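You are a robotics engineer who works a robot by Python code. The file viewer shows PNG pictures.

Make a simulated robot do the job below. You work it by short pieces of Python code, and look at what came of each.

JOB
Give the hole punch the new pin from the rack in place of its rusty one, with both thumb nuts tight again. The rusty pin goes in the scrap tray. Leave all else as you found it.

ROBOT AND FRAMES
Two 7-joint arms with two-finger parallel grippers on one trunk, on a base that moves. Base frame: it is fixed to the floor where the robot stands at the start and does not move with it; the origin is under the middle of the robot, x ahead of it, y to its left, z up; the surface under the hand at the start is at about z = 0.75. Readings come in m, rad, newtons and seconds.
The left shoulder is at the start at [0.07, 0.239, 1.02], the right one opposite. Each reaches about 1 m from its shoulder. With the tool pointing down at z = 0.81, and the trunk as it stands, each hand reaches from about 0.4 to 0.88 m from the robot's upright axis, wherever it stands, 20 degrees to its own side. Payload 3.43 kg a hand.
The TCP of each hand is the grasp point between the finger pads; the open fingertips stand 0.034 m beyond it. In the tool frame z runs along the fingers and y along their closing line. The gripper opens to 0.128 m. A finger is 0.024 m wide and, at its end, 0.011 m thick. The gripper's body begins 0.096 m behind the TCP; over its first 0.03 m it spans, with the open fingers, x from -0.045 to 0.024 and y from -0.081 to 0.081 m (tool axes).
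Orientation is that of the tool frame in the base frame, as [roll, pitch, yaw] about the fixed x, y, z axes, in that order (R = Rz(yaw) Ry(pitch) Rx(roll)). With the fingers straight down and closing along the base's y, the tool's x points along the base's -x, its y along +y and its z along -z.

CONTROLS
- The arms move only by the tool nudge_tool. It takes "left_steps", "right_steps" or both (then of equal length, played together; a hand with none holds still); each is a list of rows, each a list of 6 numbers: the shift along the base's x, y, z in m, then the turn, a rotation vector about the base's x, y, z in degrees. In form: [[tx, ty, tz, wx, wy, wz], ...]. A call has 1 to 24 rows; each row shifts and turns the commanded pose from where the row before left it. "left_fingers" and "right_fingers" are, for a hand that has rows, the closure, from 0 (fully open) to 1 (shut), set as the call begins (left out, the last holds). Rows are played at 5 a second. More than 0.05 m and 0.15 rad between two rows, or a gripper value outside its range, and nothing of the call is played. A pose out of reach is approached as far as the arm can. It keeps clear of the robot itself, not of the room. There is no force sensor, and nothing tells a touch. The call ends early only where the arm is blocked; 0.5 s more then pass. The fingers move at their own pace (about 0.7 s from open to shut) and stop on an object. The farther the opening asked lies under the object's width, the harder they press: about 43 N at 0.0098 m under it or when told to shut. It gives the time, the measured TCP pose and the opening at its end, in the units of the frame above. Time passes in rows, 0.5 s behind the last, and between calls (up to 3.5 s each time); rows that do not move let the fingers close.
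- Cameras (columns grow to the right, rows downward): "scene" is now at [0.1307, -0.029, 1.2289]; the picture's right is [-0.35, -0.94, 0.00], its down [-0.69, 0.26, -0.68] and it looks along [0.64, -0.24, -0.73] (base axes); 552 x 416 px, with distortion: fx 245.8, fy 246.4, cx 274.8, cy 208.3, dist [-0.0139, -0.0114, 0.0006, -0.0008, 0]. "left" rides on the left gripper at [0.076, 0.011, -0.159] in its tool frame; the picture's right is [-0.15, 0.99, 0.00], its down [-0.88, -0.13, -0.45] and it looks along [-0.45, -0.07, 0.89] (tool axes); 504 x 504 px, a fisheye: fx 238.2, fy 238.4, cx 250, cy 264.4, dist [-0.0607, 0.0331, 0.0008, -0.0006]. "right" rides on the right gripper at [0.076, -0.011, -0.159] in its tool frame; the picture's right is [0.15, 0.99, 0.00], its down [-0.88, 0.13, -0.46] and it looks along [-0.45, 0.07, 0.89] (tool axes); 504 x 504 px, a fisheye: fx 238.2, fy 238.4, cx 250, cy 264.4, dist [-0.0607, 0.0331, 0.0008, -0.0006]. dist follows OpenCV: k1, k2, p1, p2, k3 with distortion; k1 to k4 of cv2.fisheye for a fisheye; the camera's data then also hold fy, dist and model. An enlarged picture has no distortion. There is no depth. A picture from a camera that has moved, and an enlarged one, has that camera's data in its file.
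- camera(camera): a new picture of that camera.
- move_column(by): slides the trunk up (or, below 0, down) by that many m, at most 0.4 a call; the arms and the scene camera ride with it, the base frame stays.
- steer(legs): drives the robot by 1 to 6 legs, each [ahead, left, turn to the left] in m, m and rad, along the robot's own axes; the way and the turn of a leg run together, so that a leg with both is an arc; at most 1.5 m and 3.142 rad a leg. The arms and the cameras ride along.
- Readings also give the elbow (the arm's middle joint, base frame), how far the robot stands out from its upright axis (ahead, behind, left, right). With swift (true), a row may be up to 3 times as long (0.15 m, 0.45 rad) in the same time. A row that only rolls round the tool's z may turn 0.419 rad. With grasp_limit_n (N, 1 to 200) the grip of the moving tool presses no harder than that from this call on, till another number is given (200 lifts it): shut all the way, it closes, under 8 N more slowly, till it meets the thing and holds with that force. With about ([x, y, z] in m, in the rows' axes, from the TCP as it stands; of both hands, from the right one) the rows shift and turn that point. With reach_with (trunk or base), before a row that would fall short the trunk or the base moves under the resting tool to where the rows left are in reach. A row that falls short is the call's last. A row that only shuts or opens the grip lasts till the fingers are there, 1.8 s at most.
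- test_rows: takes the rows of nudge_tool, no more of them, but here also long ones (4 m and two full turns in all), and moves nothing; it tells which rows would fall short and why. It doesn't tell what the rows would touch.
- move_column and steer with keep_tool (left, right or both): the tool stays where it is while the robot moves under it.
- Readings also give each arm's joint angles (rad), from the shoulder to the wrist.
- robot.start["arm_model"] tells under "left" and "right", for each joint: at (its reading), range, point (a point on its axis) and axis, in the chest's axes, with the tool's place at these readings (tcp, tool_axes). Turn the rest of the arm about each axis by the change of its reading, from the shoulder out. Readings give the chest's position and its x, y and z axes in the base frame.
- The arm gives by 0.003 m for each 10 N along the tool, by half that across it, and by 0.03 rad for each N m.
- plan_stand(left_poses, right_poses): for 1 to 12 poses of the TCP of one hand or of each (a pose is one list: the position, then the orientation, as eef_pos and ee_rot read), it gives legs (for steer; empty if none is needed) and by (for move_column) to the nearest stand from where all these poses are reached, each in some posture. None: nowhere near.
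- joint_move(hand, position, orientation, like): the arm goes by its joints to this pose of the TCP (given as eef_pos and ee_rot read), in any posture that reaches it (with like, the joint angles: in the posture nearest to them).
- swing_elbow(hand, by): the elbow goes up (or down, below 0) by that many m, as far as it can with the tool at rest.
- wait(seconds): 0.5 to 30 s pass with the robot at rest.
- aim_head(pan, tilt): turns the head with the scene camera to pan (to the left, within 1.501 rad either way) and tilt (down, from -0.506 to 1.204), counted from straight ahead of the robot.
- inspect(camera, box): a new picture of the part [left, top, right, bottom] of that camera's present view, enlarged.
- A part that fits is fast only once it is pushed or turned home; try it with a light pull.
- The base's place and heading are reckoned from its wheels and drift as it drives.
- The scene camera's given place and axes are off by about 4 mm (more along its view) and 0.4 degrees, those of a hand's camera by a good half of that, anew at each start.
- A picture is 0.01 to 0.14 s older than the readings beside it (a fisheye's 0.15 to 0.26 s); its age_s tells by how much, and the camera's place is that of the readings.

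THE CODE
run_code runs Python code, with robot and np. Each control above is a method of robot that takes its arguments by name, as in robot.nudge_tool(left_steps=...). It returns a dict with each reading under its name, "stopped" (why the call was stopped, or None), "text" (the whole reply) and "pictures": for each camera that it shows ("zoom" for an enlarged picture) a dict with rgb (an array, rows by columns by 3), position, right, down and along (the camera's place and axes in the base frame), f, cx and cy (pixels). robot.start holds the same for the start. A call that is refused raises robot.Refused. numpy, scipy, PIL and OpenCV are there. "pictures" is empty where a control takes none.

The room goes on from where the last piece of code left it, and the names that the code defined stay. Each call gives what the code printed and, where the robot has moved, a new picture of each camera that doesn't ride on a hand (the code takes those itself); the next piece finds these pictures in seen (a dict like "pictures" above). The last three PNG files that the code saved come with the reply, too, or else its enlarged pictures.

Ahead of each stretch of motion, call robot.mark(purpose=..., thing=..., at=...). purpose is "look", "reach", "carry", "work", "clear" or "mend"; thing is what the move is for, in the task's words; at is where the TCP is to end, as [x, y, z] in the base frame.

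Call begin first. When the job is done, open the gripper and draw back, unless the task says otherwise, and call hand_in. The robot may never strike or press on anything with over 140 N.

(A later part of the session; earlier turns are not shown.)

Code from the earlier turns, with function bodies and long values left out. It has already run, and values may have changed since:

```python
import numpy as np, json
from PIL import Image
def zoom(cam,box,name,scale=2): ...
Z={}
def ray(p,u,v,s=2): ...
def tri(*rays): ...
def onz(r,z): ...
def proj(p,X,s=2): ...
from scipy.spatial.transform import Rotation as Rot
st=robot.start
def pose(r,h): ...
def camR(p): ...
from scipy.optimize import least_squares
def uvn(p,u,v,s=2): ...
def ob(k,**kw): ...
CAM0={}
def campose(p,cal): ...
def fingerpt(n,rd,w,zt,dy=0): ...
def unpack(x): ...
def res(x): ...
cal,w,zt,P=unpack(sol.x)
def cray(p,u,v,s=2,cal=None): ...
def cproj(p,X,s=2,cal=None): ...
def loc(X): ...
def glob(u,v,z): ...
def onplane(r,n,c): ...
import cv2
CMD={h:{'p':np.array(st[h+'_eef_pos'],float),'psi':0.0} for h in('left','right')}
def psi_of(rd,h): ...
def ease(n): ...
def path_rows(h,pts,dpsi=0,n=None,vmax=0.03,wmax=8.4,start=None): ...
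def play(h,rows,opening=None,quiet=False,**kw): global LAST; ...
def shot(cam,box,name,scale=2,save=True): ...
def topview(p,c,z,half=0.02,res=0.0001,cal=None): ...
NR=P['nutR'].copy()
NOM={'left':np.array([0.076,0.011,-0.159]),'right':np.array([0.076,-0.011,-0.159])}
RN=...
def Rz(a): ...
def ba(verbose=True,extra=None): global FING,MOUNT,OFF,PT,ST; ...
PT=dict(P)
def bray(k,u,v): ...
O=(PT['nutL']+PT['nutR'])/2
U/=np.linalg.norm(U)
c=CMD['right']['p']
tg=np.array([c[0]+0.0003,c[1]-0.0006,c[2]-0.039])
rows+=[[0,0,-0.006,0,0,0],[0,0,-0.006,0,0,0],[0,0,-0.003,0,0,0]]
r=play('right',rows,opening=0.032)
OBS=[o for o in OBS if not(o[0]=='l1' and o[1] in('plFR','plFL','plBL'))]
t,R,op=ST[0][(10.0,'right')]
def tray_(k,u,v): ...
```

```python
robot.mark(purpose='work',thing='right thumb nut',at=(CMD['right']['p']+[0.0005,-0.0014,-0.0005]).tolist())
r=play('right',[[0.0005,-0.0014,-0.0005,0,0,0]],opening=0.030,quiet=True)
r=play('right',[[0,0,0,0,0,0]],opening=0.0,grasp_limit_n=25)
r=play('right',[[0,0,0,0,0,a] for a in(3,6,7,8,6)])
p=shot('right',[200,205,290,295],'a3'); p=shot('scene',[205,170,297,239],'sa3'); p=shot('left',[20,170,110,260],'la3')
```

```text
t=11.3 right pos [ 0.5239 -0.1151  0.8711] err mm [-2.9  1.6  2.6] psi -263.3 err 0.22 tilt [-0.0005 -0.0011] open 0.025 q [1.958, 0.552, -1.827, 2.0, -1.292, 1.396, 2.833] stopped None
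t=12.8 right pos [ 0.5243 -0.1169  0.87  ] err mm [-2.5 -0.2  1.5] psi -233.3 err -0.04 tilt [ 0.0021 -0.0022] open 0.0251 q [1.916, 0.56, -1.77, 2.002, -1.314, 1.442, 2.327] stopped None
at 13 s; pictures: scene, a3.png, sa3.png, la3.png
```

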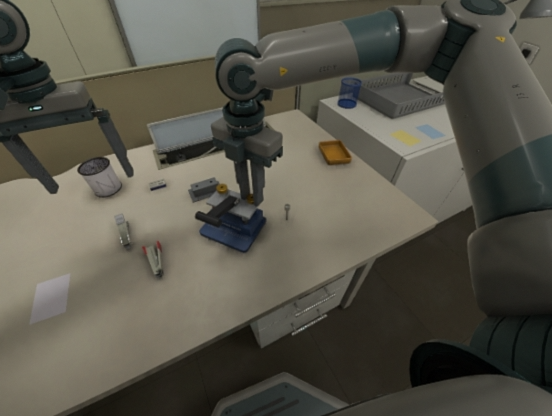

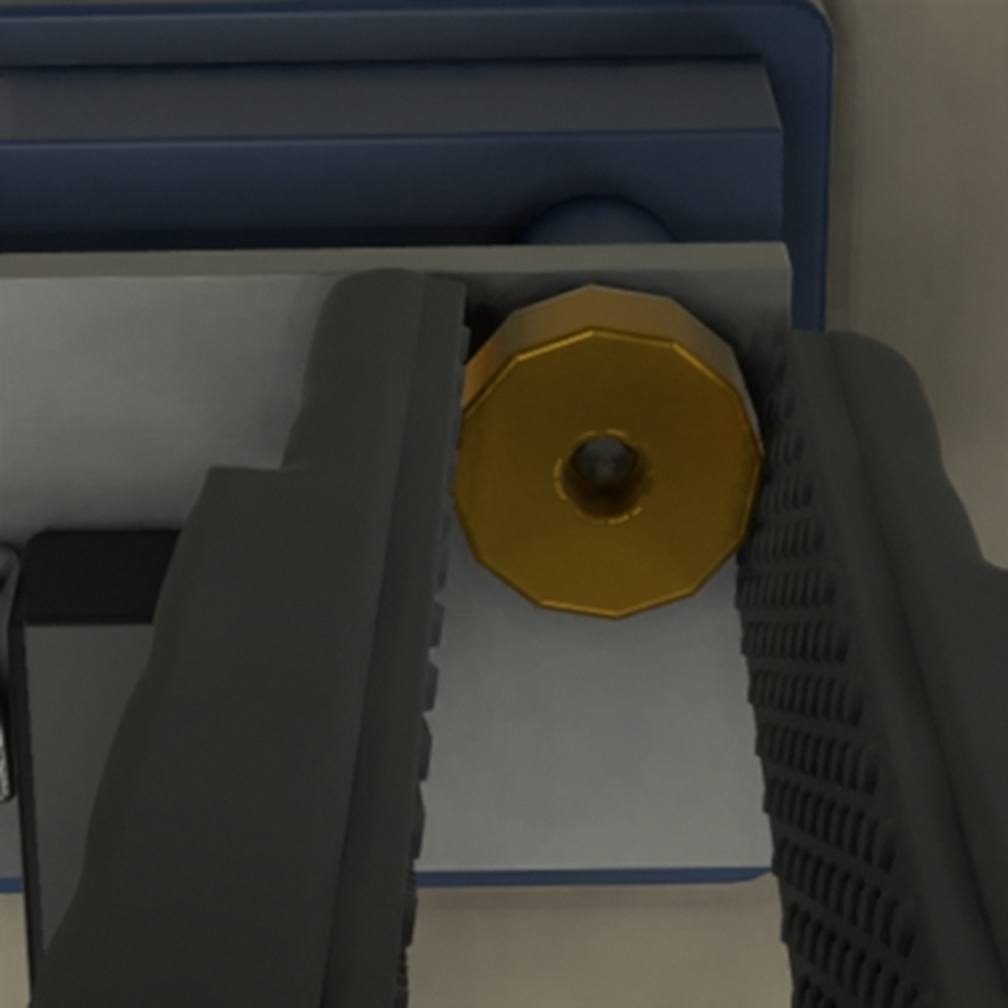

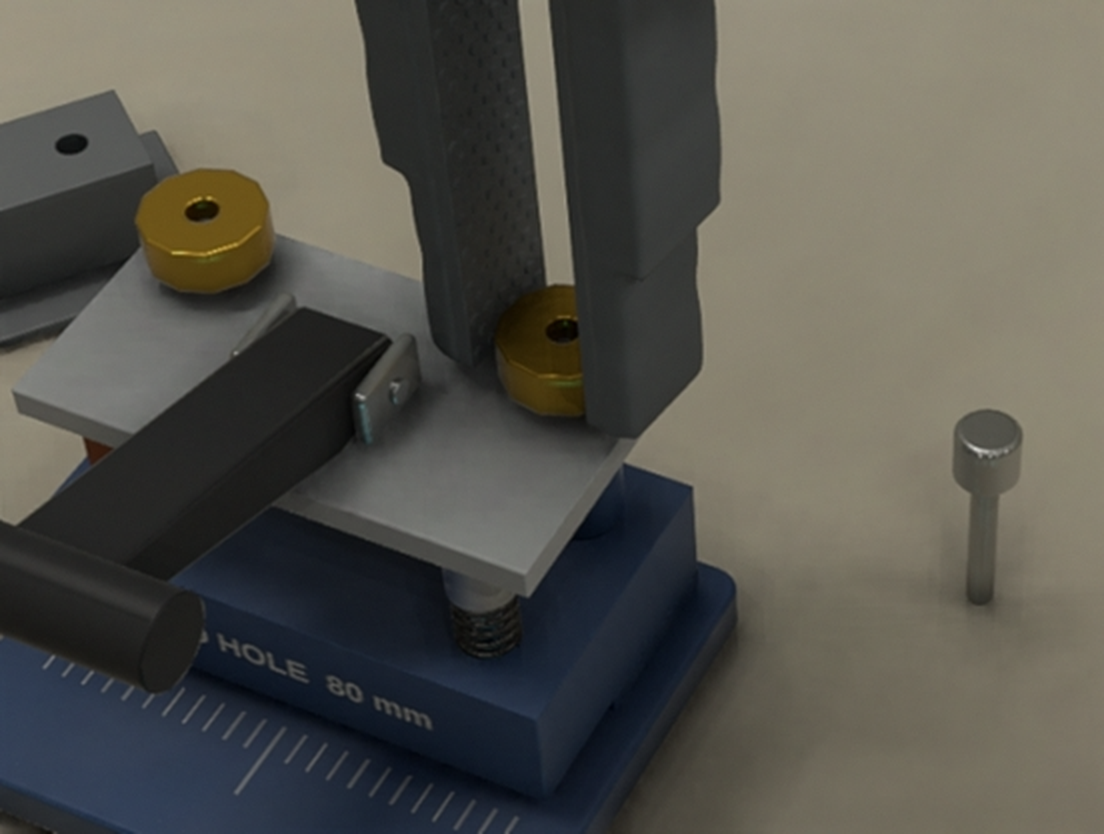

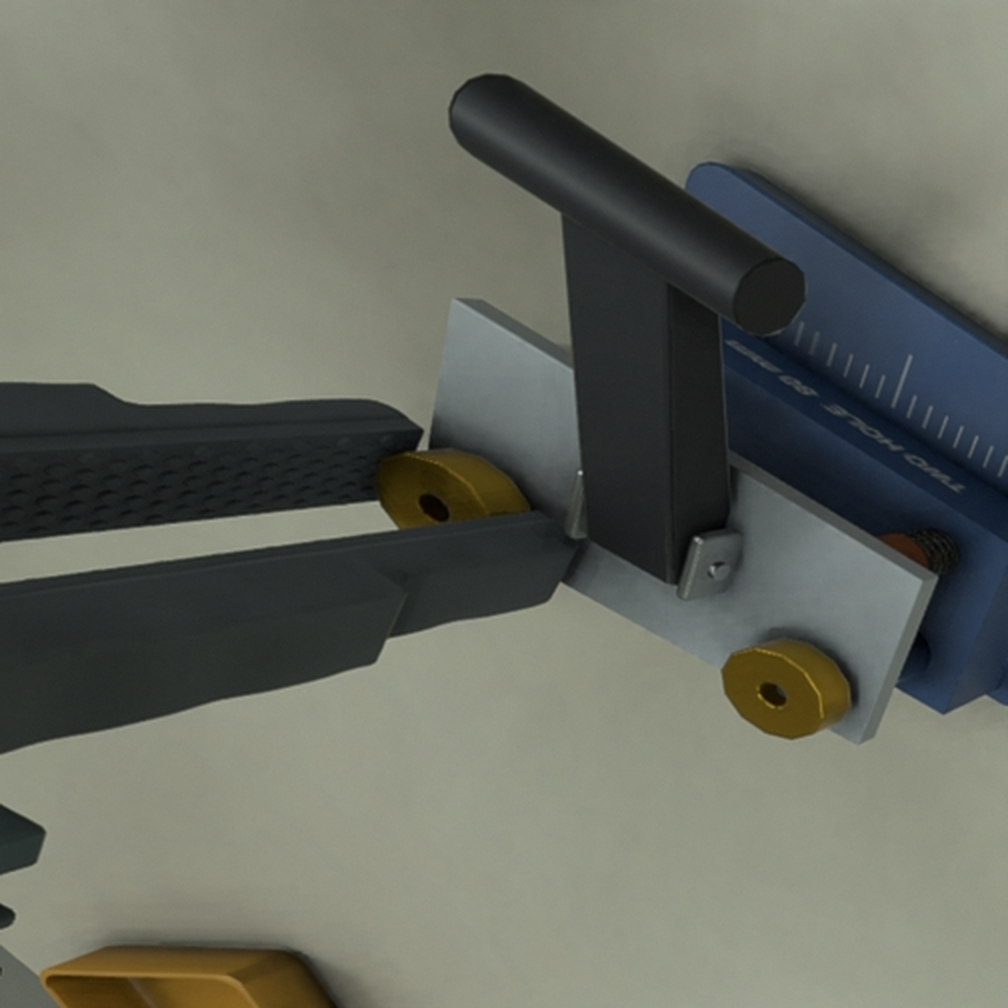

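```python
def roll(dpsi,dz=0,wmax=21):
    n=1
    while ease(n).max()*abs(dpsi)>wmax: n+=1
    return [[0.,0.,float(dz*e),0.,0.,float(dpsi*e)] for e in ease(n)]
robot.mark(purpose='work',thing='right thumb nut',at=(CMD['right']['p']+[0,0,0.001]).tolist())
try: r=play('right',roll(270,0.001)); AX=True
except robot.Refused as e:
    print(e); AX=False; r=play('right',roll(270))
p=shot('right',[200,205,290,295],'a4'); p=shot('scene',[205,170,297,239],'sa4'); p=shot('left',[20,170,110,260],'la4')
```

```text
t=16.5 right pos [ 0.524  -0.1156  0.8704] err mm [-2.8  1.1  0.9] psi 36.7 err 0.18 tilt [-0.0032  0.0009] open 0.0251 q [1.681, 0.569, -1.456, 1.997, -1.415, 1.689, -2.342] stopped None
at 17 s; pictures: scene, a4.png, sa4.png, la4.png
```

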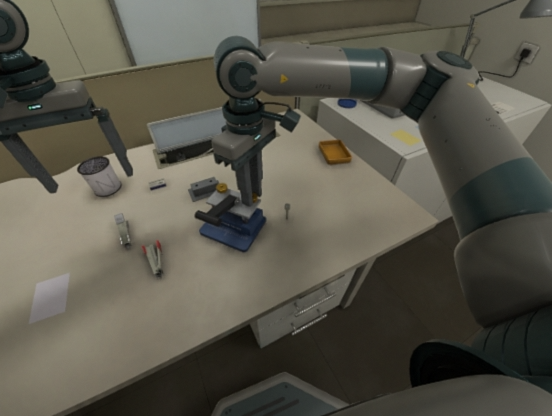

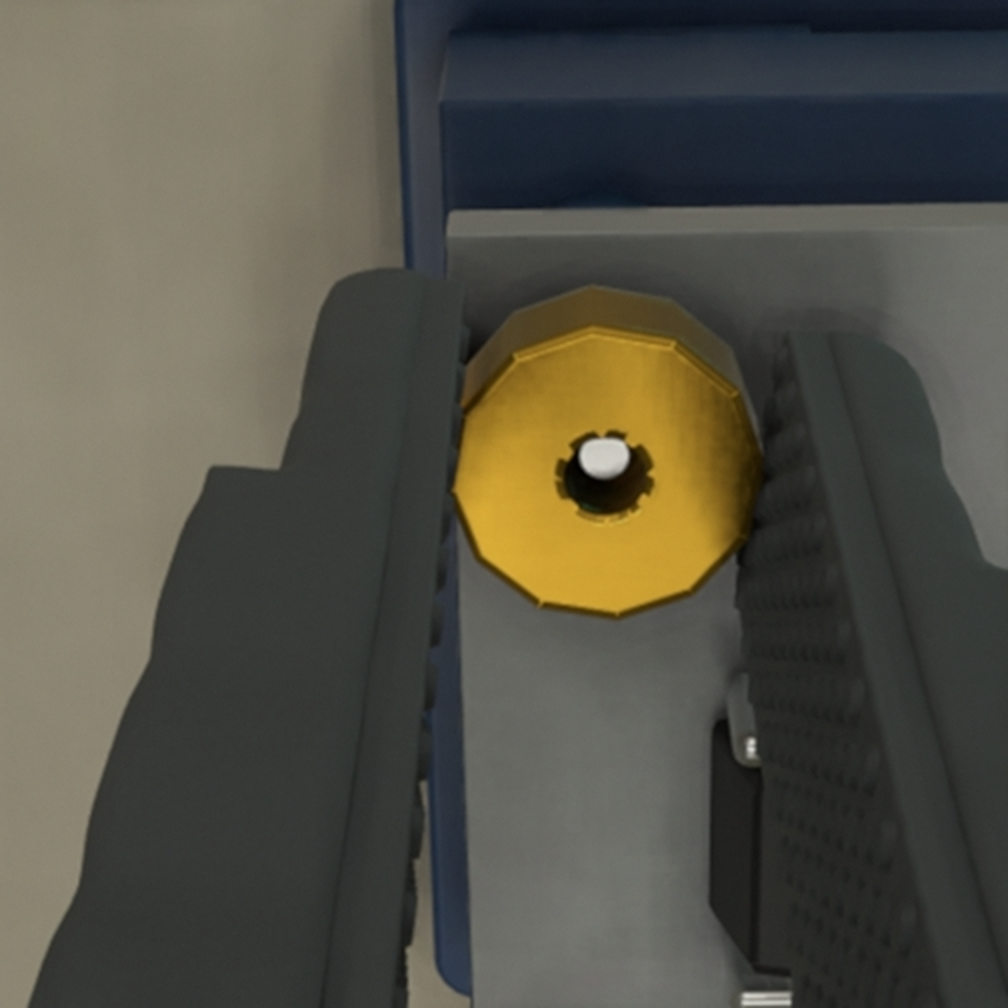

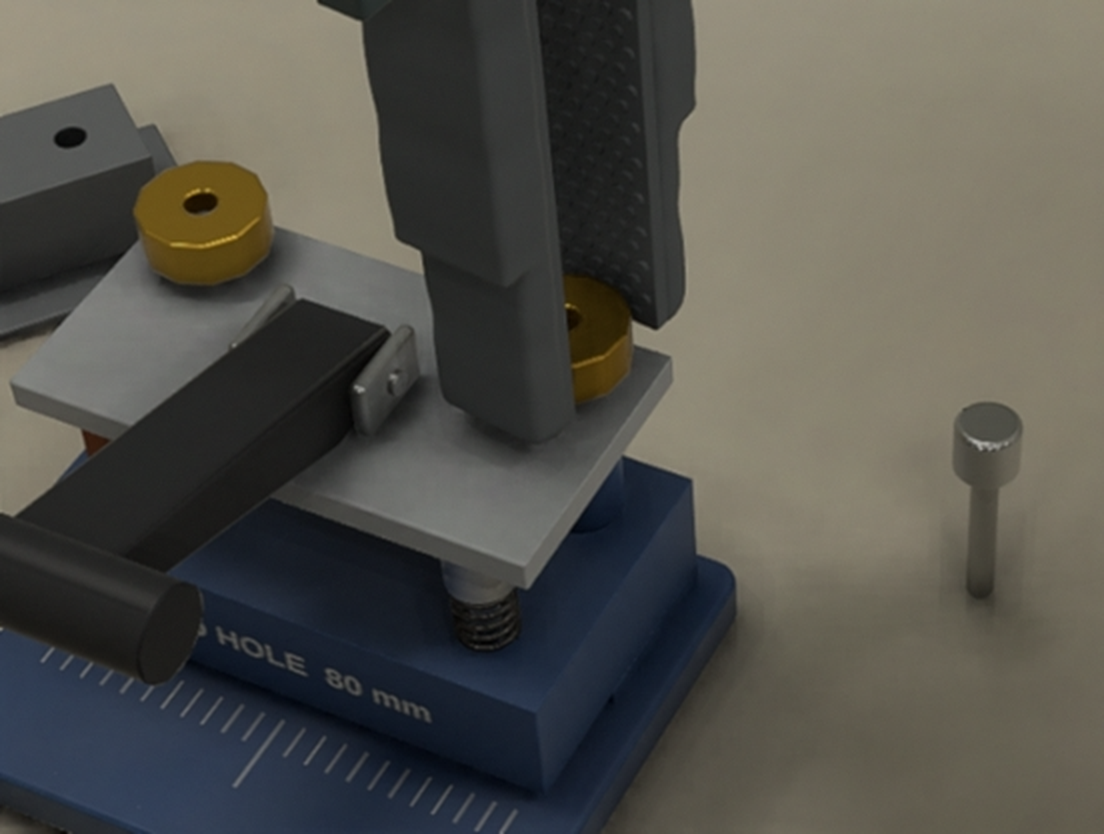

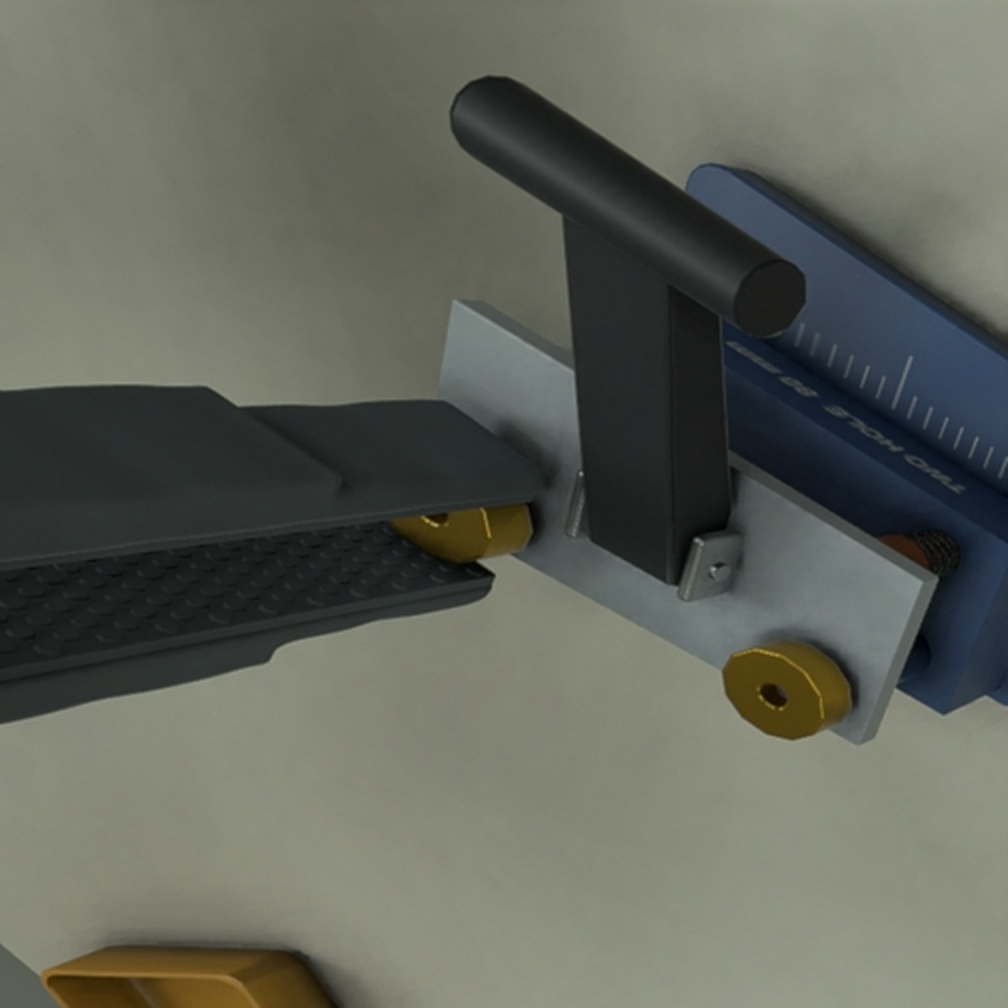

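```python
robot.mark(purpose='work',thing='right thumb nut',at=(CMD['right']['p']+[0,0,0.002]).tolist())
r=play('right',[[0,0,0.001,0,0,0],[0,0,0.001,0,0,0]])
p=shot('right',[200,205,290,295],'a5',save=False); p=shot('scene',[205,170,297,239],'sa5',save=False); p=shot('left',[20,170,110,260],'la5',save=False)
def strip(keys,box,name,sc=4,gain=1.5):
    ims=[cv2.resize(Z[k]['rgb'][box[1]//2:box[3]//2,box[0]//2:box[2]//2],None,fx=sc,fy=sc,interpolation=cv2.INTER_CUBIC) for k in keys]
    Image.fromarray(np.clip(np.hstack(ims)*gain,0,255).astype('u1')).save(name+'.png')
strip(['la2','la4','la5'],(360,420,580,620),'c1')
strip(['sa4','sa5'],(480,240,720,460),'c2')
strip(['a2','a4','a5'],(520,390,700,550),'c3',sc=5)
print(cproj(Z['la2'],NR+[0,0,0.001])-cproj(Z['la2'],NR),cproj(Z['sa2'],NR+[0,0,0.001])-cproj(Z['sa2'],NR))
```

```text
t=17.0 right pos [ 0.524  -0.1156  0.8704] err mm [-2.8  1.1 -1.1] psi 36.7 err 0.18 tilt [-0.0032  0.0009] open 0.0251 q [1.681, 0.567, -1.456, 1.997, -1.415, 1.691, -2.342] stopped None
[-4.5874  0.5636] [-0.3698 -3.83  ]
at 17 s; pictures: scene, c1.png, c2.png, c3.png
```

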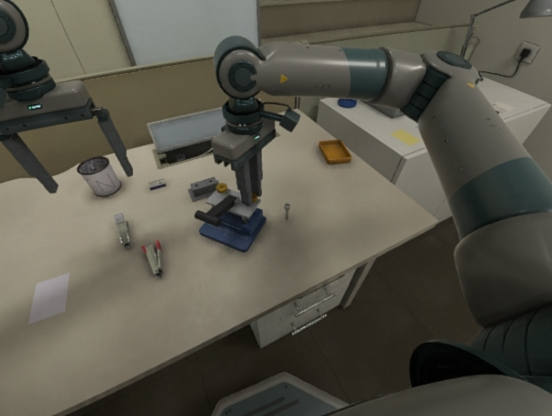

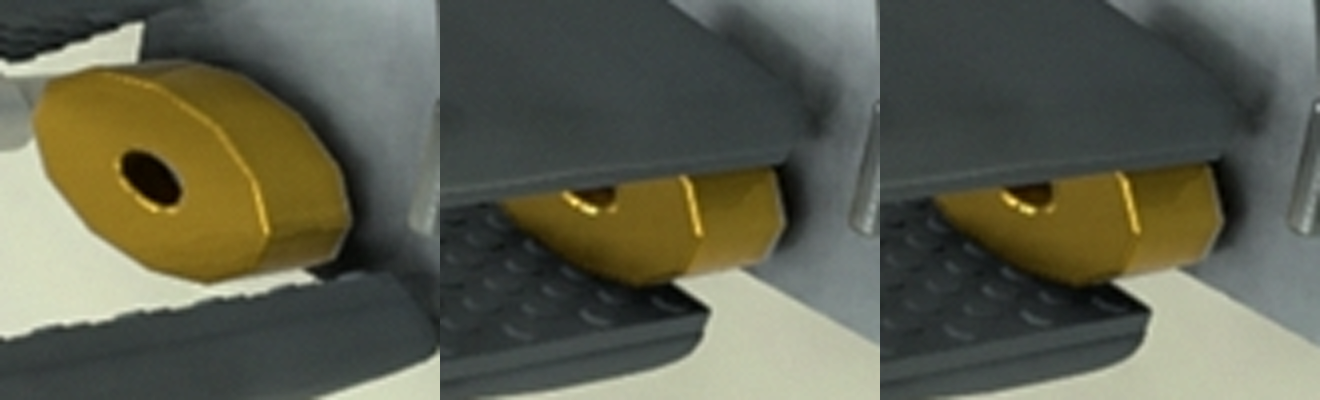

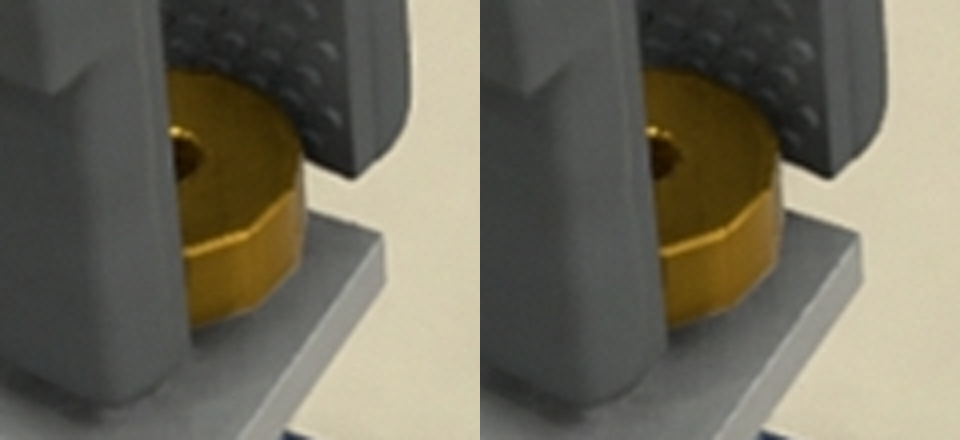

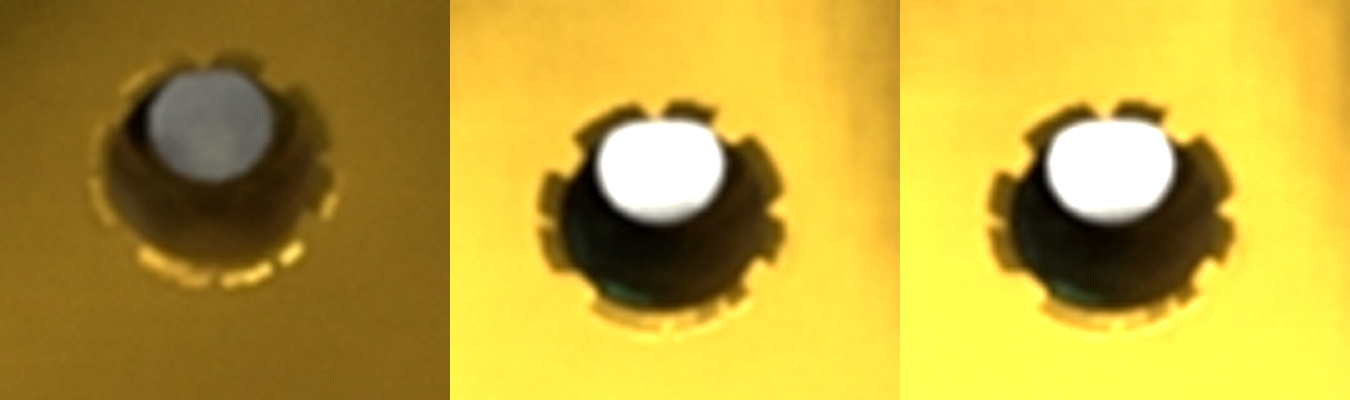

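```python
ZERO=[0.,0.,0.,0.,0.,0.]
def wind(dpsi,z_end,z_clear,opening=0.031,wmax=23.5,dxy=(0,0)):
    """let go and wind the wrist, rising to z_clear on the way and ending at z_end"""
    rows=roll(dpsi,0,wmax); n=len(rows); z0=CMD['right']['p'][2]; zc=max(z_clear,z0,z_end)
    zs=np.full(n+1,zc); zs[0]=z0; zs[1]=z0+(zc-z0)*0.45; zs[2]=z0+(zc-z0)*0.85; zs[-1]=z_end; zs[-2]=z_end+(zc-z_end)*0.3; zs[-3]=z_end+(zc-z_end)*0.75
    for i in range(n): rows[i][2]=float(zs[i+1]-zs[i]); rows[i][0]=float(dxy[0]/n); rows[i][1]=float(dxy[1]/n)
    return [ZERO]+rows
def nutshots(tag,save=False):
    shot('right',[200,205,290,295],'a'+tag,save=save); shot('scene',[205,170,297,239],'sa'+tag,save=save); shot('left',[20,170,110,260],'la'+tag,save=save)
c=CMD['right']['p']
robot.mark(purpose='work',thing='right thumb nut',at=[float(c[0]),float(c[1]),0.872])
try: r=play('right',wind(-300,0.8693,0.8765),opening=0.031)
except robot.Refused as e: print(e)
nutshots('6')
strip(['la2','la6'],(360,420,580,620),'c1')
strip(['a2','a6'],(380,240,860,660),'c3',sc=2.5)
```

```text
row 3 steps farther than a row can; nothing moved
at 17 s; pictures: scene, c1.png, c3.png
```

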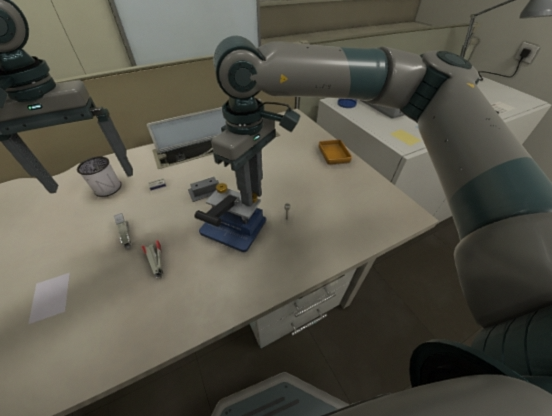

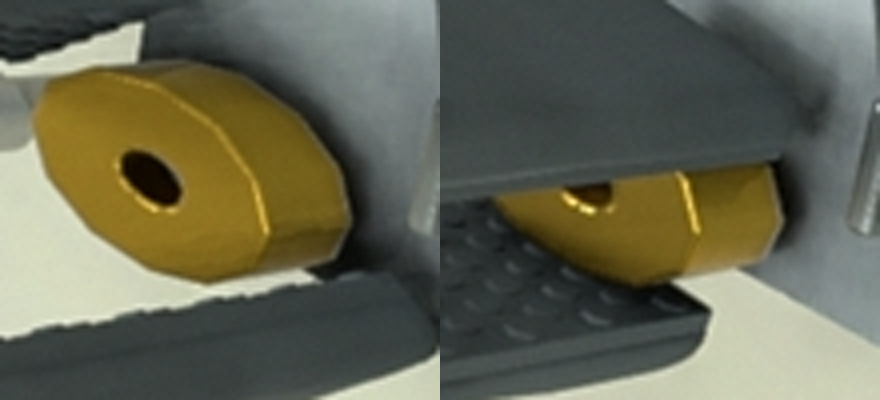

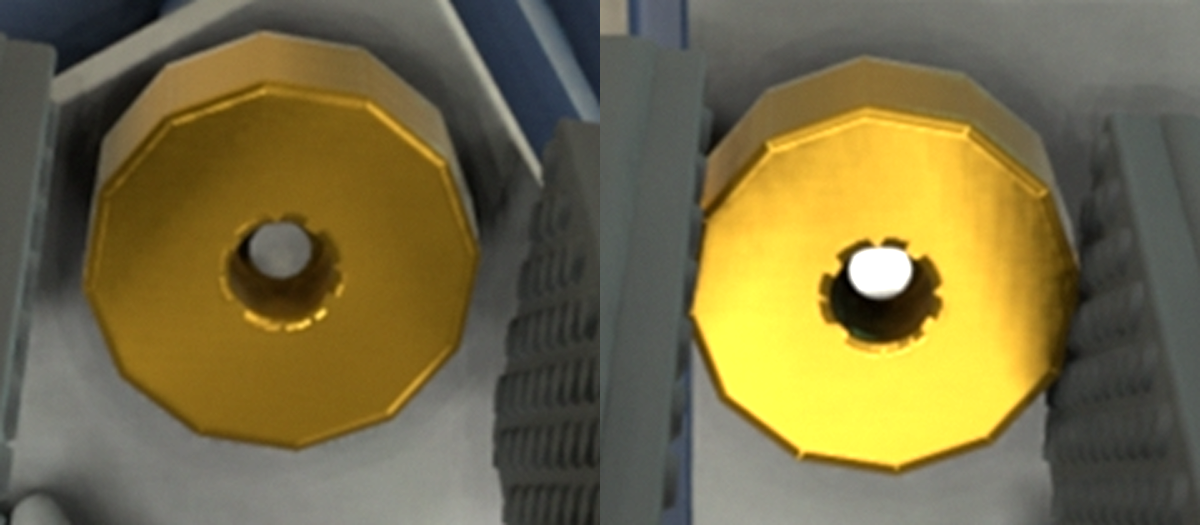

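```python
def wind(dpsi,z_end,z_clear,wmax=23.5,dxy=(0,0)):
    z0=CMD['right']['p'][2]; zc=max(z_clear,z0,z_end); s=np.sign(dpsi)
    up=zc-z0; dn=z_end-zc
    head=[[0,0,up*0.5,0,0,s*5],[0,0,up*0.5,0,0,s*8.4],[0,0,0,0,0,s*16]]
    tail=[[0,0,0,0,0,s*16],[dxy[0]/2,dxy[1]/2,dn*0.55,0,0,s*8.4],[dxy[0]/2,dxy[1]/2,dn*0.45,0,0,s*5]]
    rest=abs(dpsi)-2*29.4; n=int(np.ceil(rest/wmax))
    return [list(map(float,q)) for q in [ZERO]+head+[[0,0,0,0,0,s*rest/n]]*n+tail]
r=play('right',wind(-300,0.8693,0.8765),opening=0.031)
nutshots('6')
strip(['la2','la6'],(360,420,580,620),'c1')
strip(['a2','a6'],(380,240,860,660),'c3',sc=2.5)
```

```text
t=21.3 right pos [ 0.5234 -0.1163  0.8704] err mm [-3.4  0.4  1.1] psi -263.3 err 0.11 tilt [-0.0029  0.0027] open 0.0307 q [1.981, 0.55, -1.854, 2.0, -1.276, 1.375, 2.822] stopped None
at 21 s; pictures: scene, c1.png, c3.png
```

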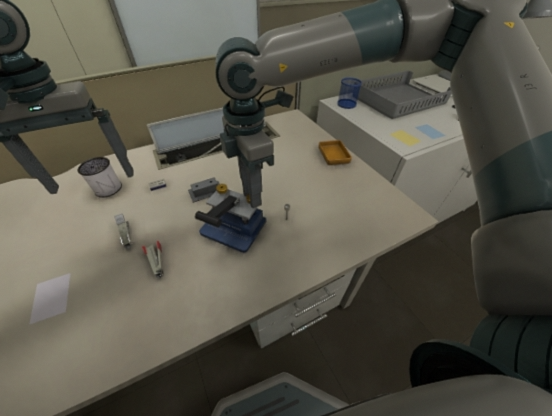

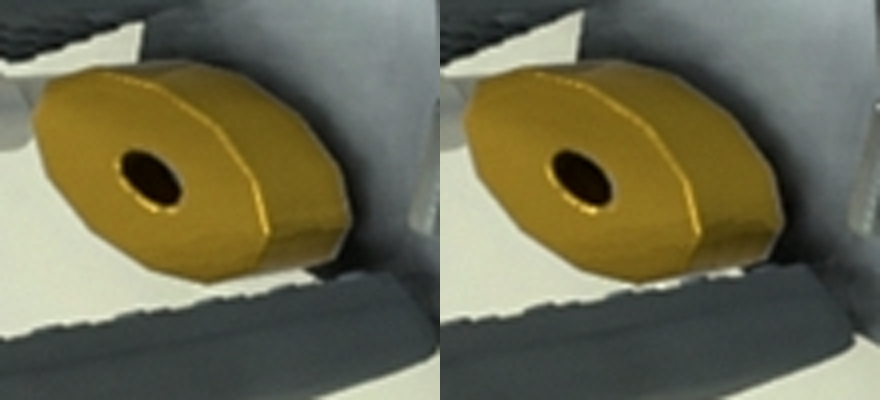

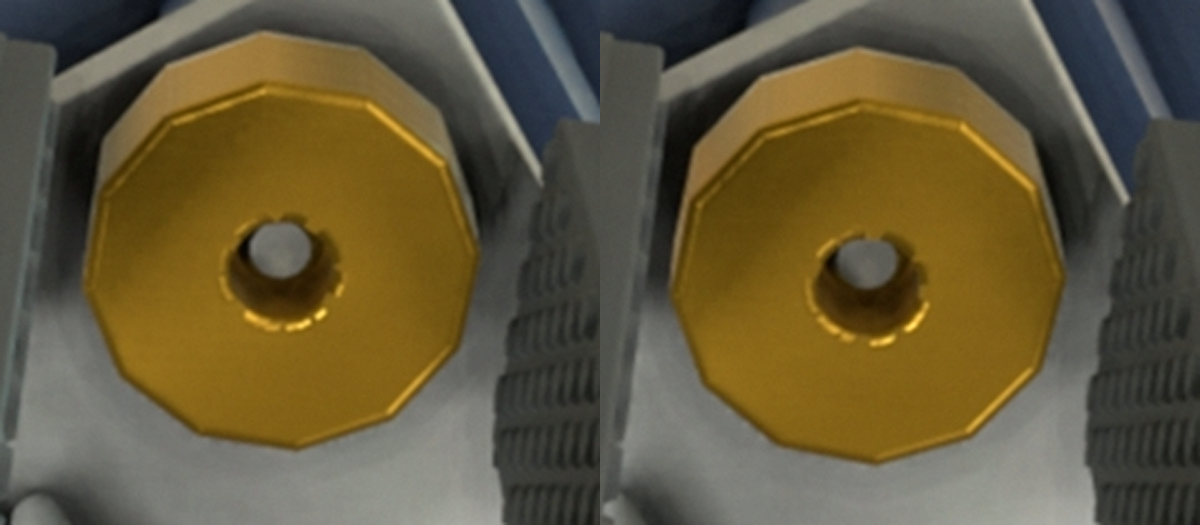

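```python
def stroke(dpsi,dz,pre=(0,0,0),wmax=22,force=25):
    rows=roll(dpsi,dz,wmax)
    for i in range(3): rows[0][i]+=float(pre[i])
    return play('right',[ZERO]+rows,opening=0.0,grasp_limit_n=force)
TURN={'R':300}
r=stroke(330,0.003,pre=(0.0007,-0.0004,0)); TURN['R']+=330
nutshots('7')
strip(['la2','la7'],(360,420,580,620),'c1')
strip(['sa3','sa7'],(440,220,720,460),'c2')
strip(['a4','a7'],(380,240,860,660),'c3',sc=2.5,gain=1.1)
```

```text
t=26.2 right pos [ 0.5243 -0.1165  0.8711] err mm [-3.2  0.6 -1.2] psi 66.7 err 0.37 tilt [-0.0037  0.0005] open 0.0235 q [1.667, 0.569, -1.442, 1.998, -1.422, 1.7, -2.869] stopped None
at 26 s; pictures: scene, c1.png, c2.png, c3.png
```

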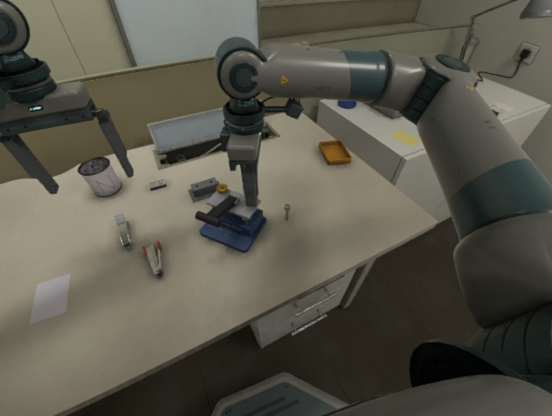

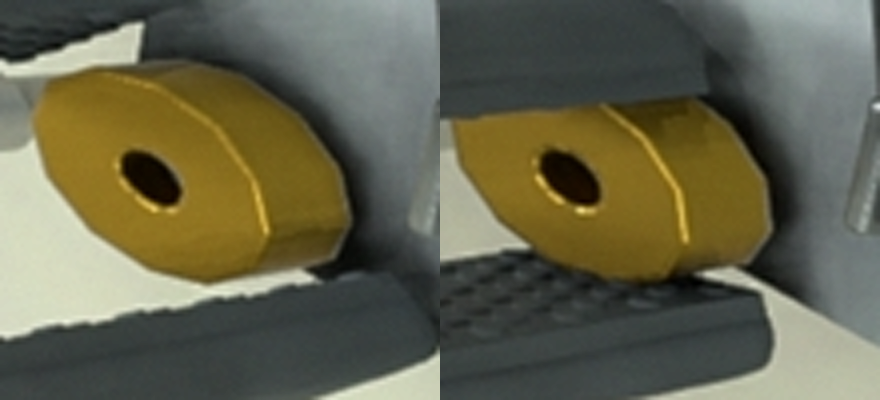

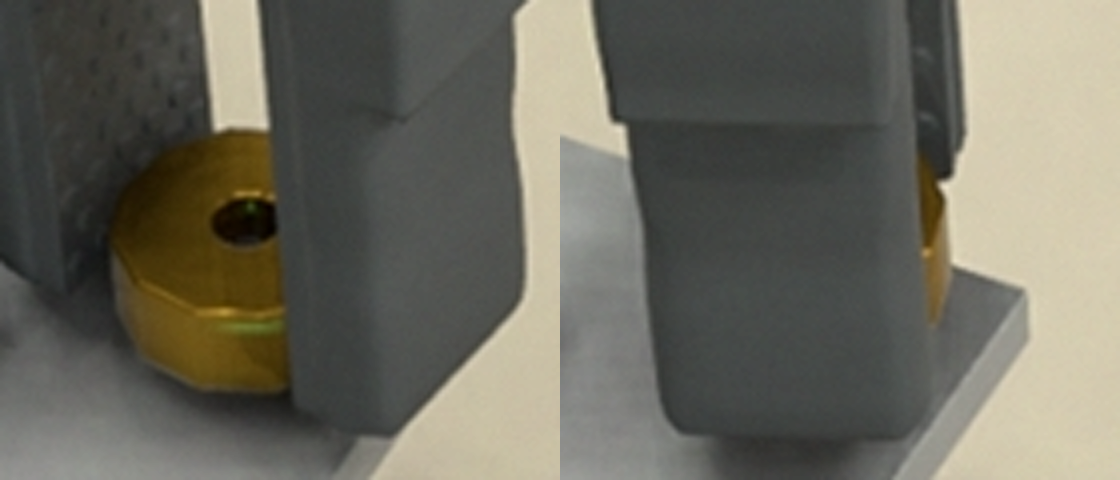

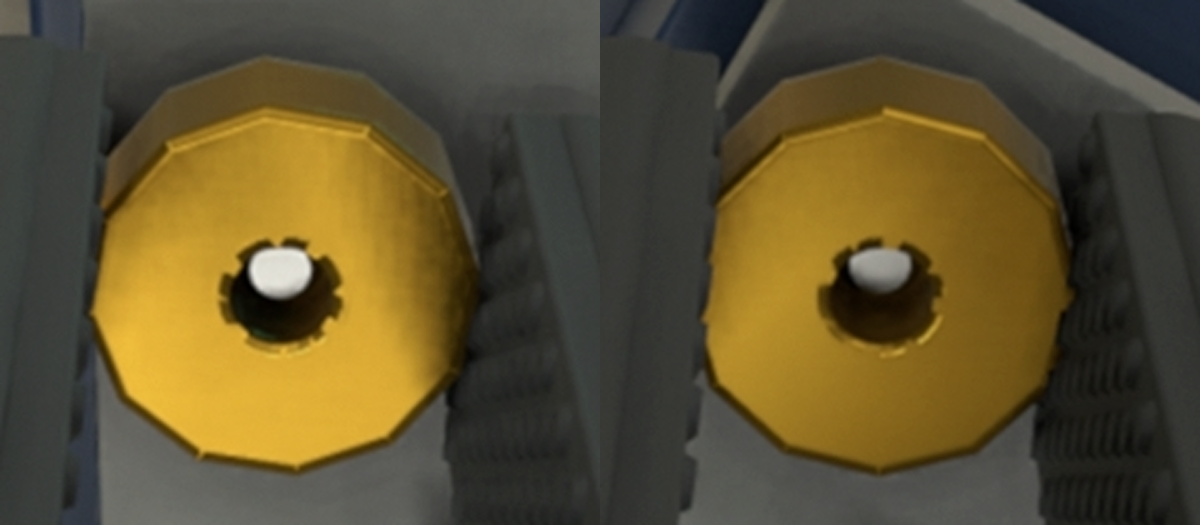

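```python
r=play('right',[[0,0,0.0012,0,0,0],[0,0,0.0012,0,0,0]])
nutshots('8')
strip(['la2','la7','la8'],(360,420,580,620),'c1')
strip(['a7','a8'],(380,240,860,660),'c3',sc=2.5,gain=1.1)
```

```text
t=26.6 right pos [ 0.5244 -0.1165  0.8711] err mm [-3.1  0.6 -3.6] psi 66.7 err 0.54 tilt [-0.0052  0.0022] open 0.0235 q [1.667, 0.569, -1.44, 1.998, -1.421, 1.7, -2.871] stopped None
at 27 s; pictures: scene, c1.png, c3.png
```

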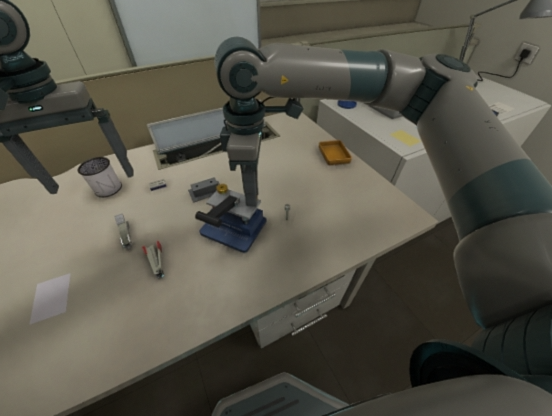

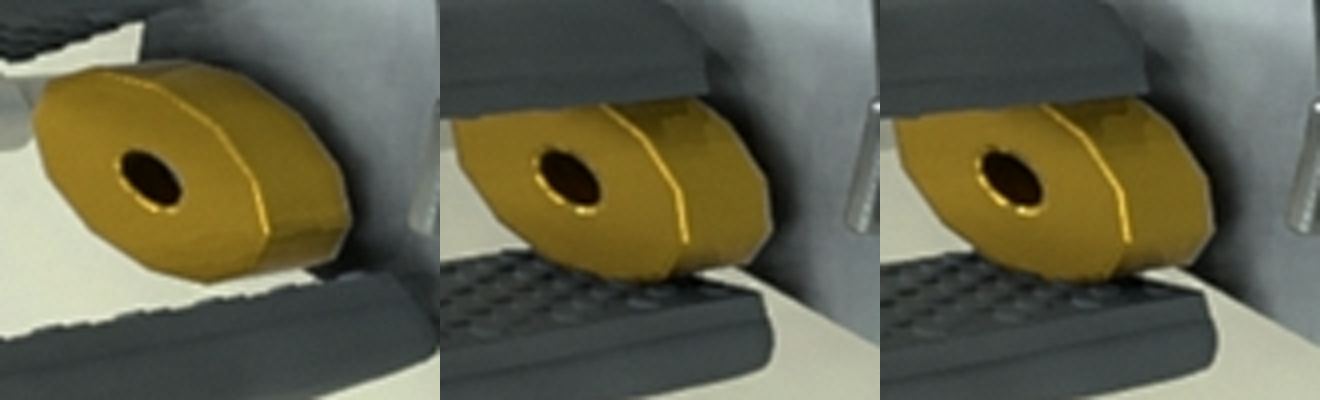

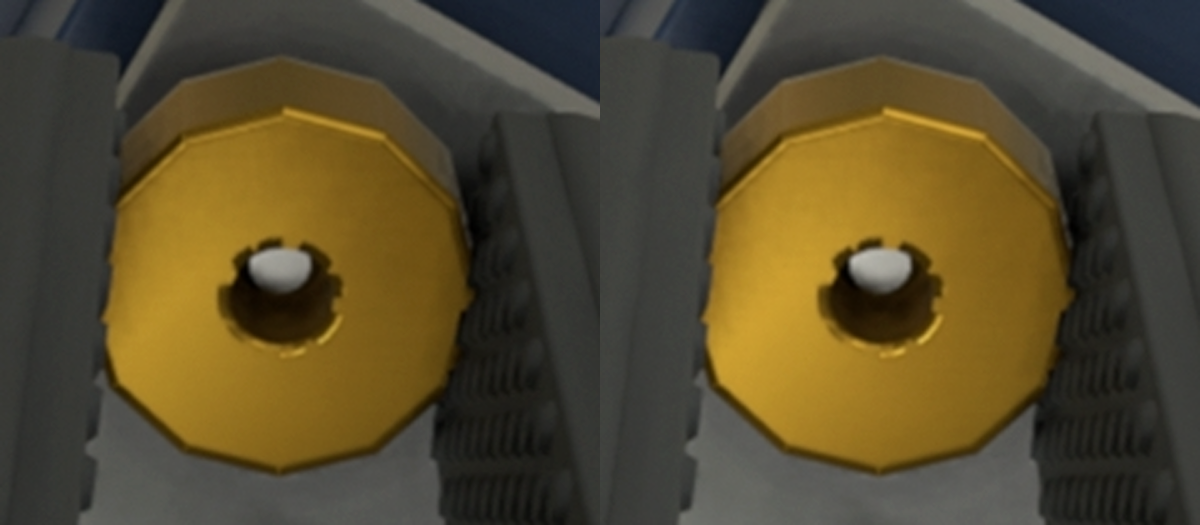

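```python
r=play('right',wind(-315,0.8708,0.8765),opening=0.031)
nutshots('9')
r=stroke(315,0.004); TURN['R']+=315
nutshots('10')
strip(['la2','la9','la10'],(360,420,580,620),'c1')
strip(['a9','a10'],(380,240,860,660),'c3',sc=2.5,gain=1.1)
```

```text
t=31.1 right pos [ 0.5232 -0.1161  0.8728] err mm [-4.3  1.   2. ] psi -248.3 err 0.12 tilt [-0.002  -0.0019] open 0.0307 q [1.983, 0.546, -1.85, 1.998, -1.276, 1.381, 2.564] stopped None
t=35.8 right pos [ 0.5245 -0.1168  0.8724] err mm [-3.   0.3 -2.4] psi 66.7 err 0.37 tilt [-0.0042  0.0018] open 0.0233 q [1.686, 0.569, -1.443, 1.993, -1.405, 1.702, -2.868] stopped None
at 36 s; pictures: scene, c1.png, c3.png
```

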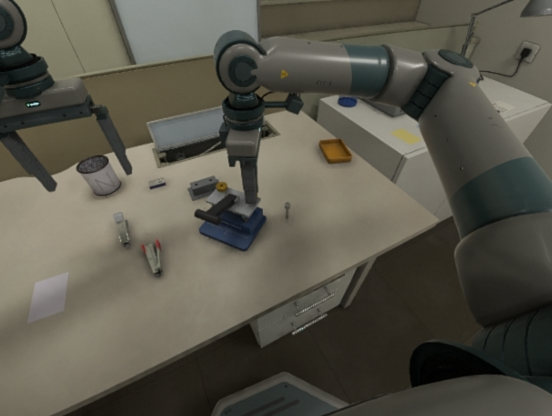

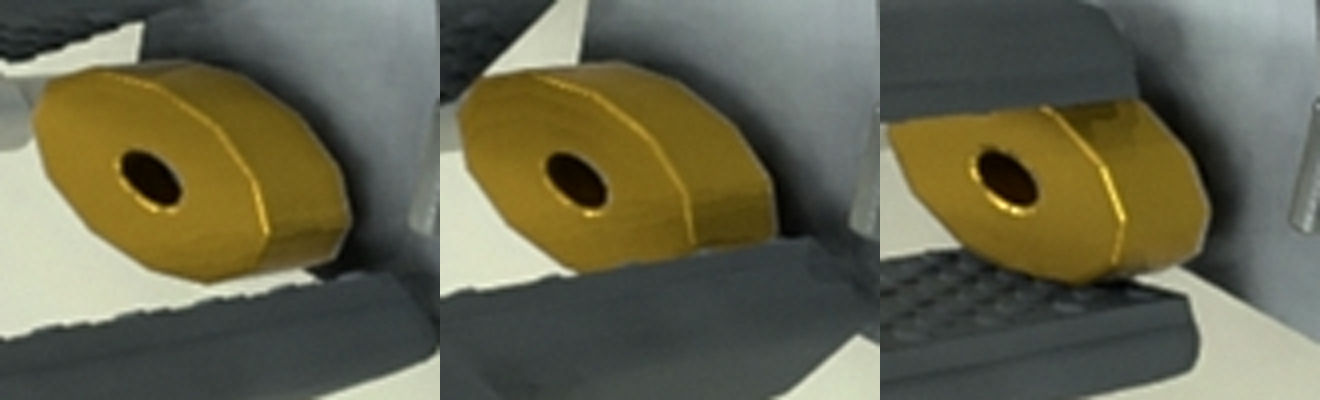

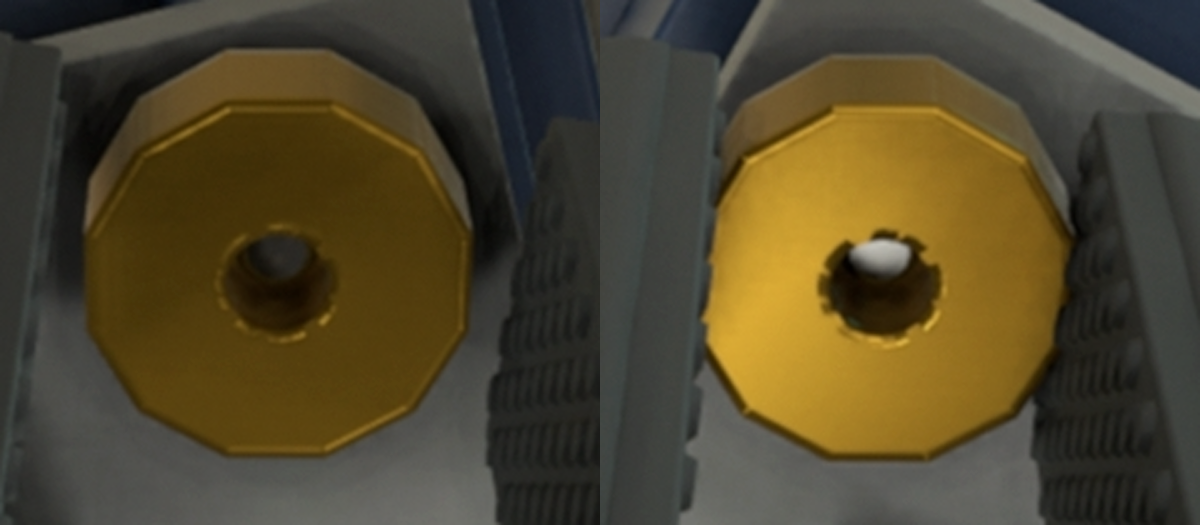

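```python
from scipy import ndimage as ndi
def hole(k,guess,rad=45):
    im=Z[k]['rgb'].astype(float); g=ndi.gaussian_filter(im,(0.8,0.8,0))
    brass=(g[...,0]>g[...,2]*2.2+8)&(g[...,0]>55)
    fill=ndi.binary_fill_holes(ndi.binary_closing(brass,iterations=1))
    lum=g[...,0]; ref=np.median(lum[brass])
    m=fill&(lum<0.62*ref); lab,n=ndi.label(m); best=None
    for i in range(1,n+1):
        ys,xs=np.nonzero(lab==i)
        if len(xs)<25: continue
        c=np.array([xs.mean(),ys.mean()])*2+0.5; d=np.linalg.norm(c-guess)
        if d<rad and(best is None or d<best[0]): best=(d,c,len(xs))
    return None if best is None else best[1]
H0=hole('la2',(435,510)); print(H0,[(k,np.round((H0[0]-hole(k,(425,510))[0])/4.59,2)) for k in('la6','la7','la8','la9','la10')])
cnt=10
for i in range(3):
    hgt=TURN['R']/360*0.001
    r=play('right',wind(-315,0.8690+hgt,0.8765),opening=0.031,quiet=True)
    r=stroke(315,0.004); TURN['R']+=315; cnt+=1
    nutshots(str(cnt)); hh=hole('la%d'%cnt,H0-[4.6*TURN['R']/360,0])
    rise=(H0[0]-hh[0])/4.59 if hh is not None else None
    print('turns',round(TURN['R']/360,2),'rise',rise)
    if r['stopped'] or rise is None or abs(rise-TURN['R']/360)>1.1: break
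strip(['la2','la10','la%d'%cnt],(360,420,580,620),'c1')
strip(['a10','a%d'%cnt],(380,240,860,660),'c3',sc=2.5,gain=1.1)
```

```text
[435.4365 508.4206] [('la6', np.float64(0.96)), ('la7', np.float64(2.34)), ('la8', np.float64(2.08)), ('la9', np.float64(1.58)), ('la10', np.float64(2.64))]
t=45.4 right pos [ 0.5251 -0.1168  0.8742] err mm [-2.4  0.3 -1.4] psi 66.7 err 0.14 tilt [-0.0033  0.0014] open 0.0234 q [1.676, 0.569, -1.436, 1.995, -1.412, 1.707, -2.868] stopped None
turns 3.5 rise 3.728602552131973
t=54.5 right pos [ 0.5251 -0.1161  0.8787] err mm [-2.4  1.   2.2] psi 66.7 err 0.20 tilt [0.0018 0.0058] open 0.0231 q [1.676, 0.571, -1.426, 1.995, -1.412, 1.71, -2.866] stopped None
turns 4.38 rise 8.105884854598534
at 55 s; pictures: scene, c1.png, c3.png
```

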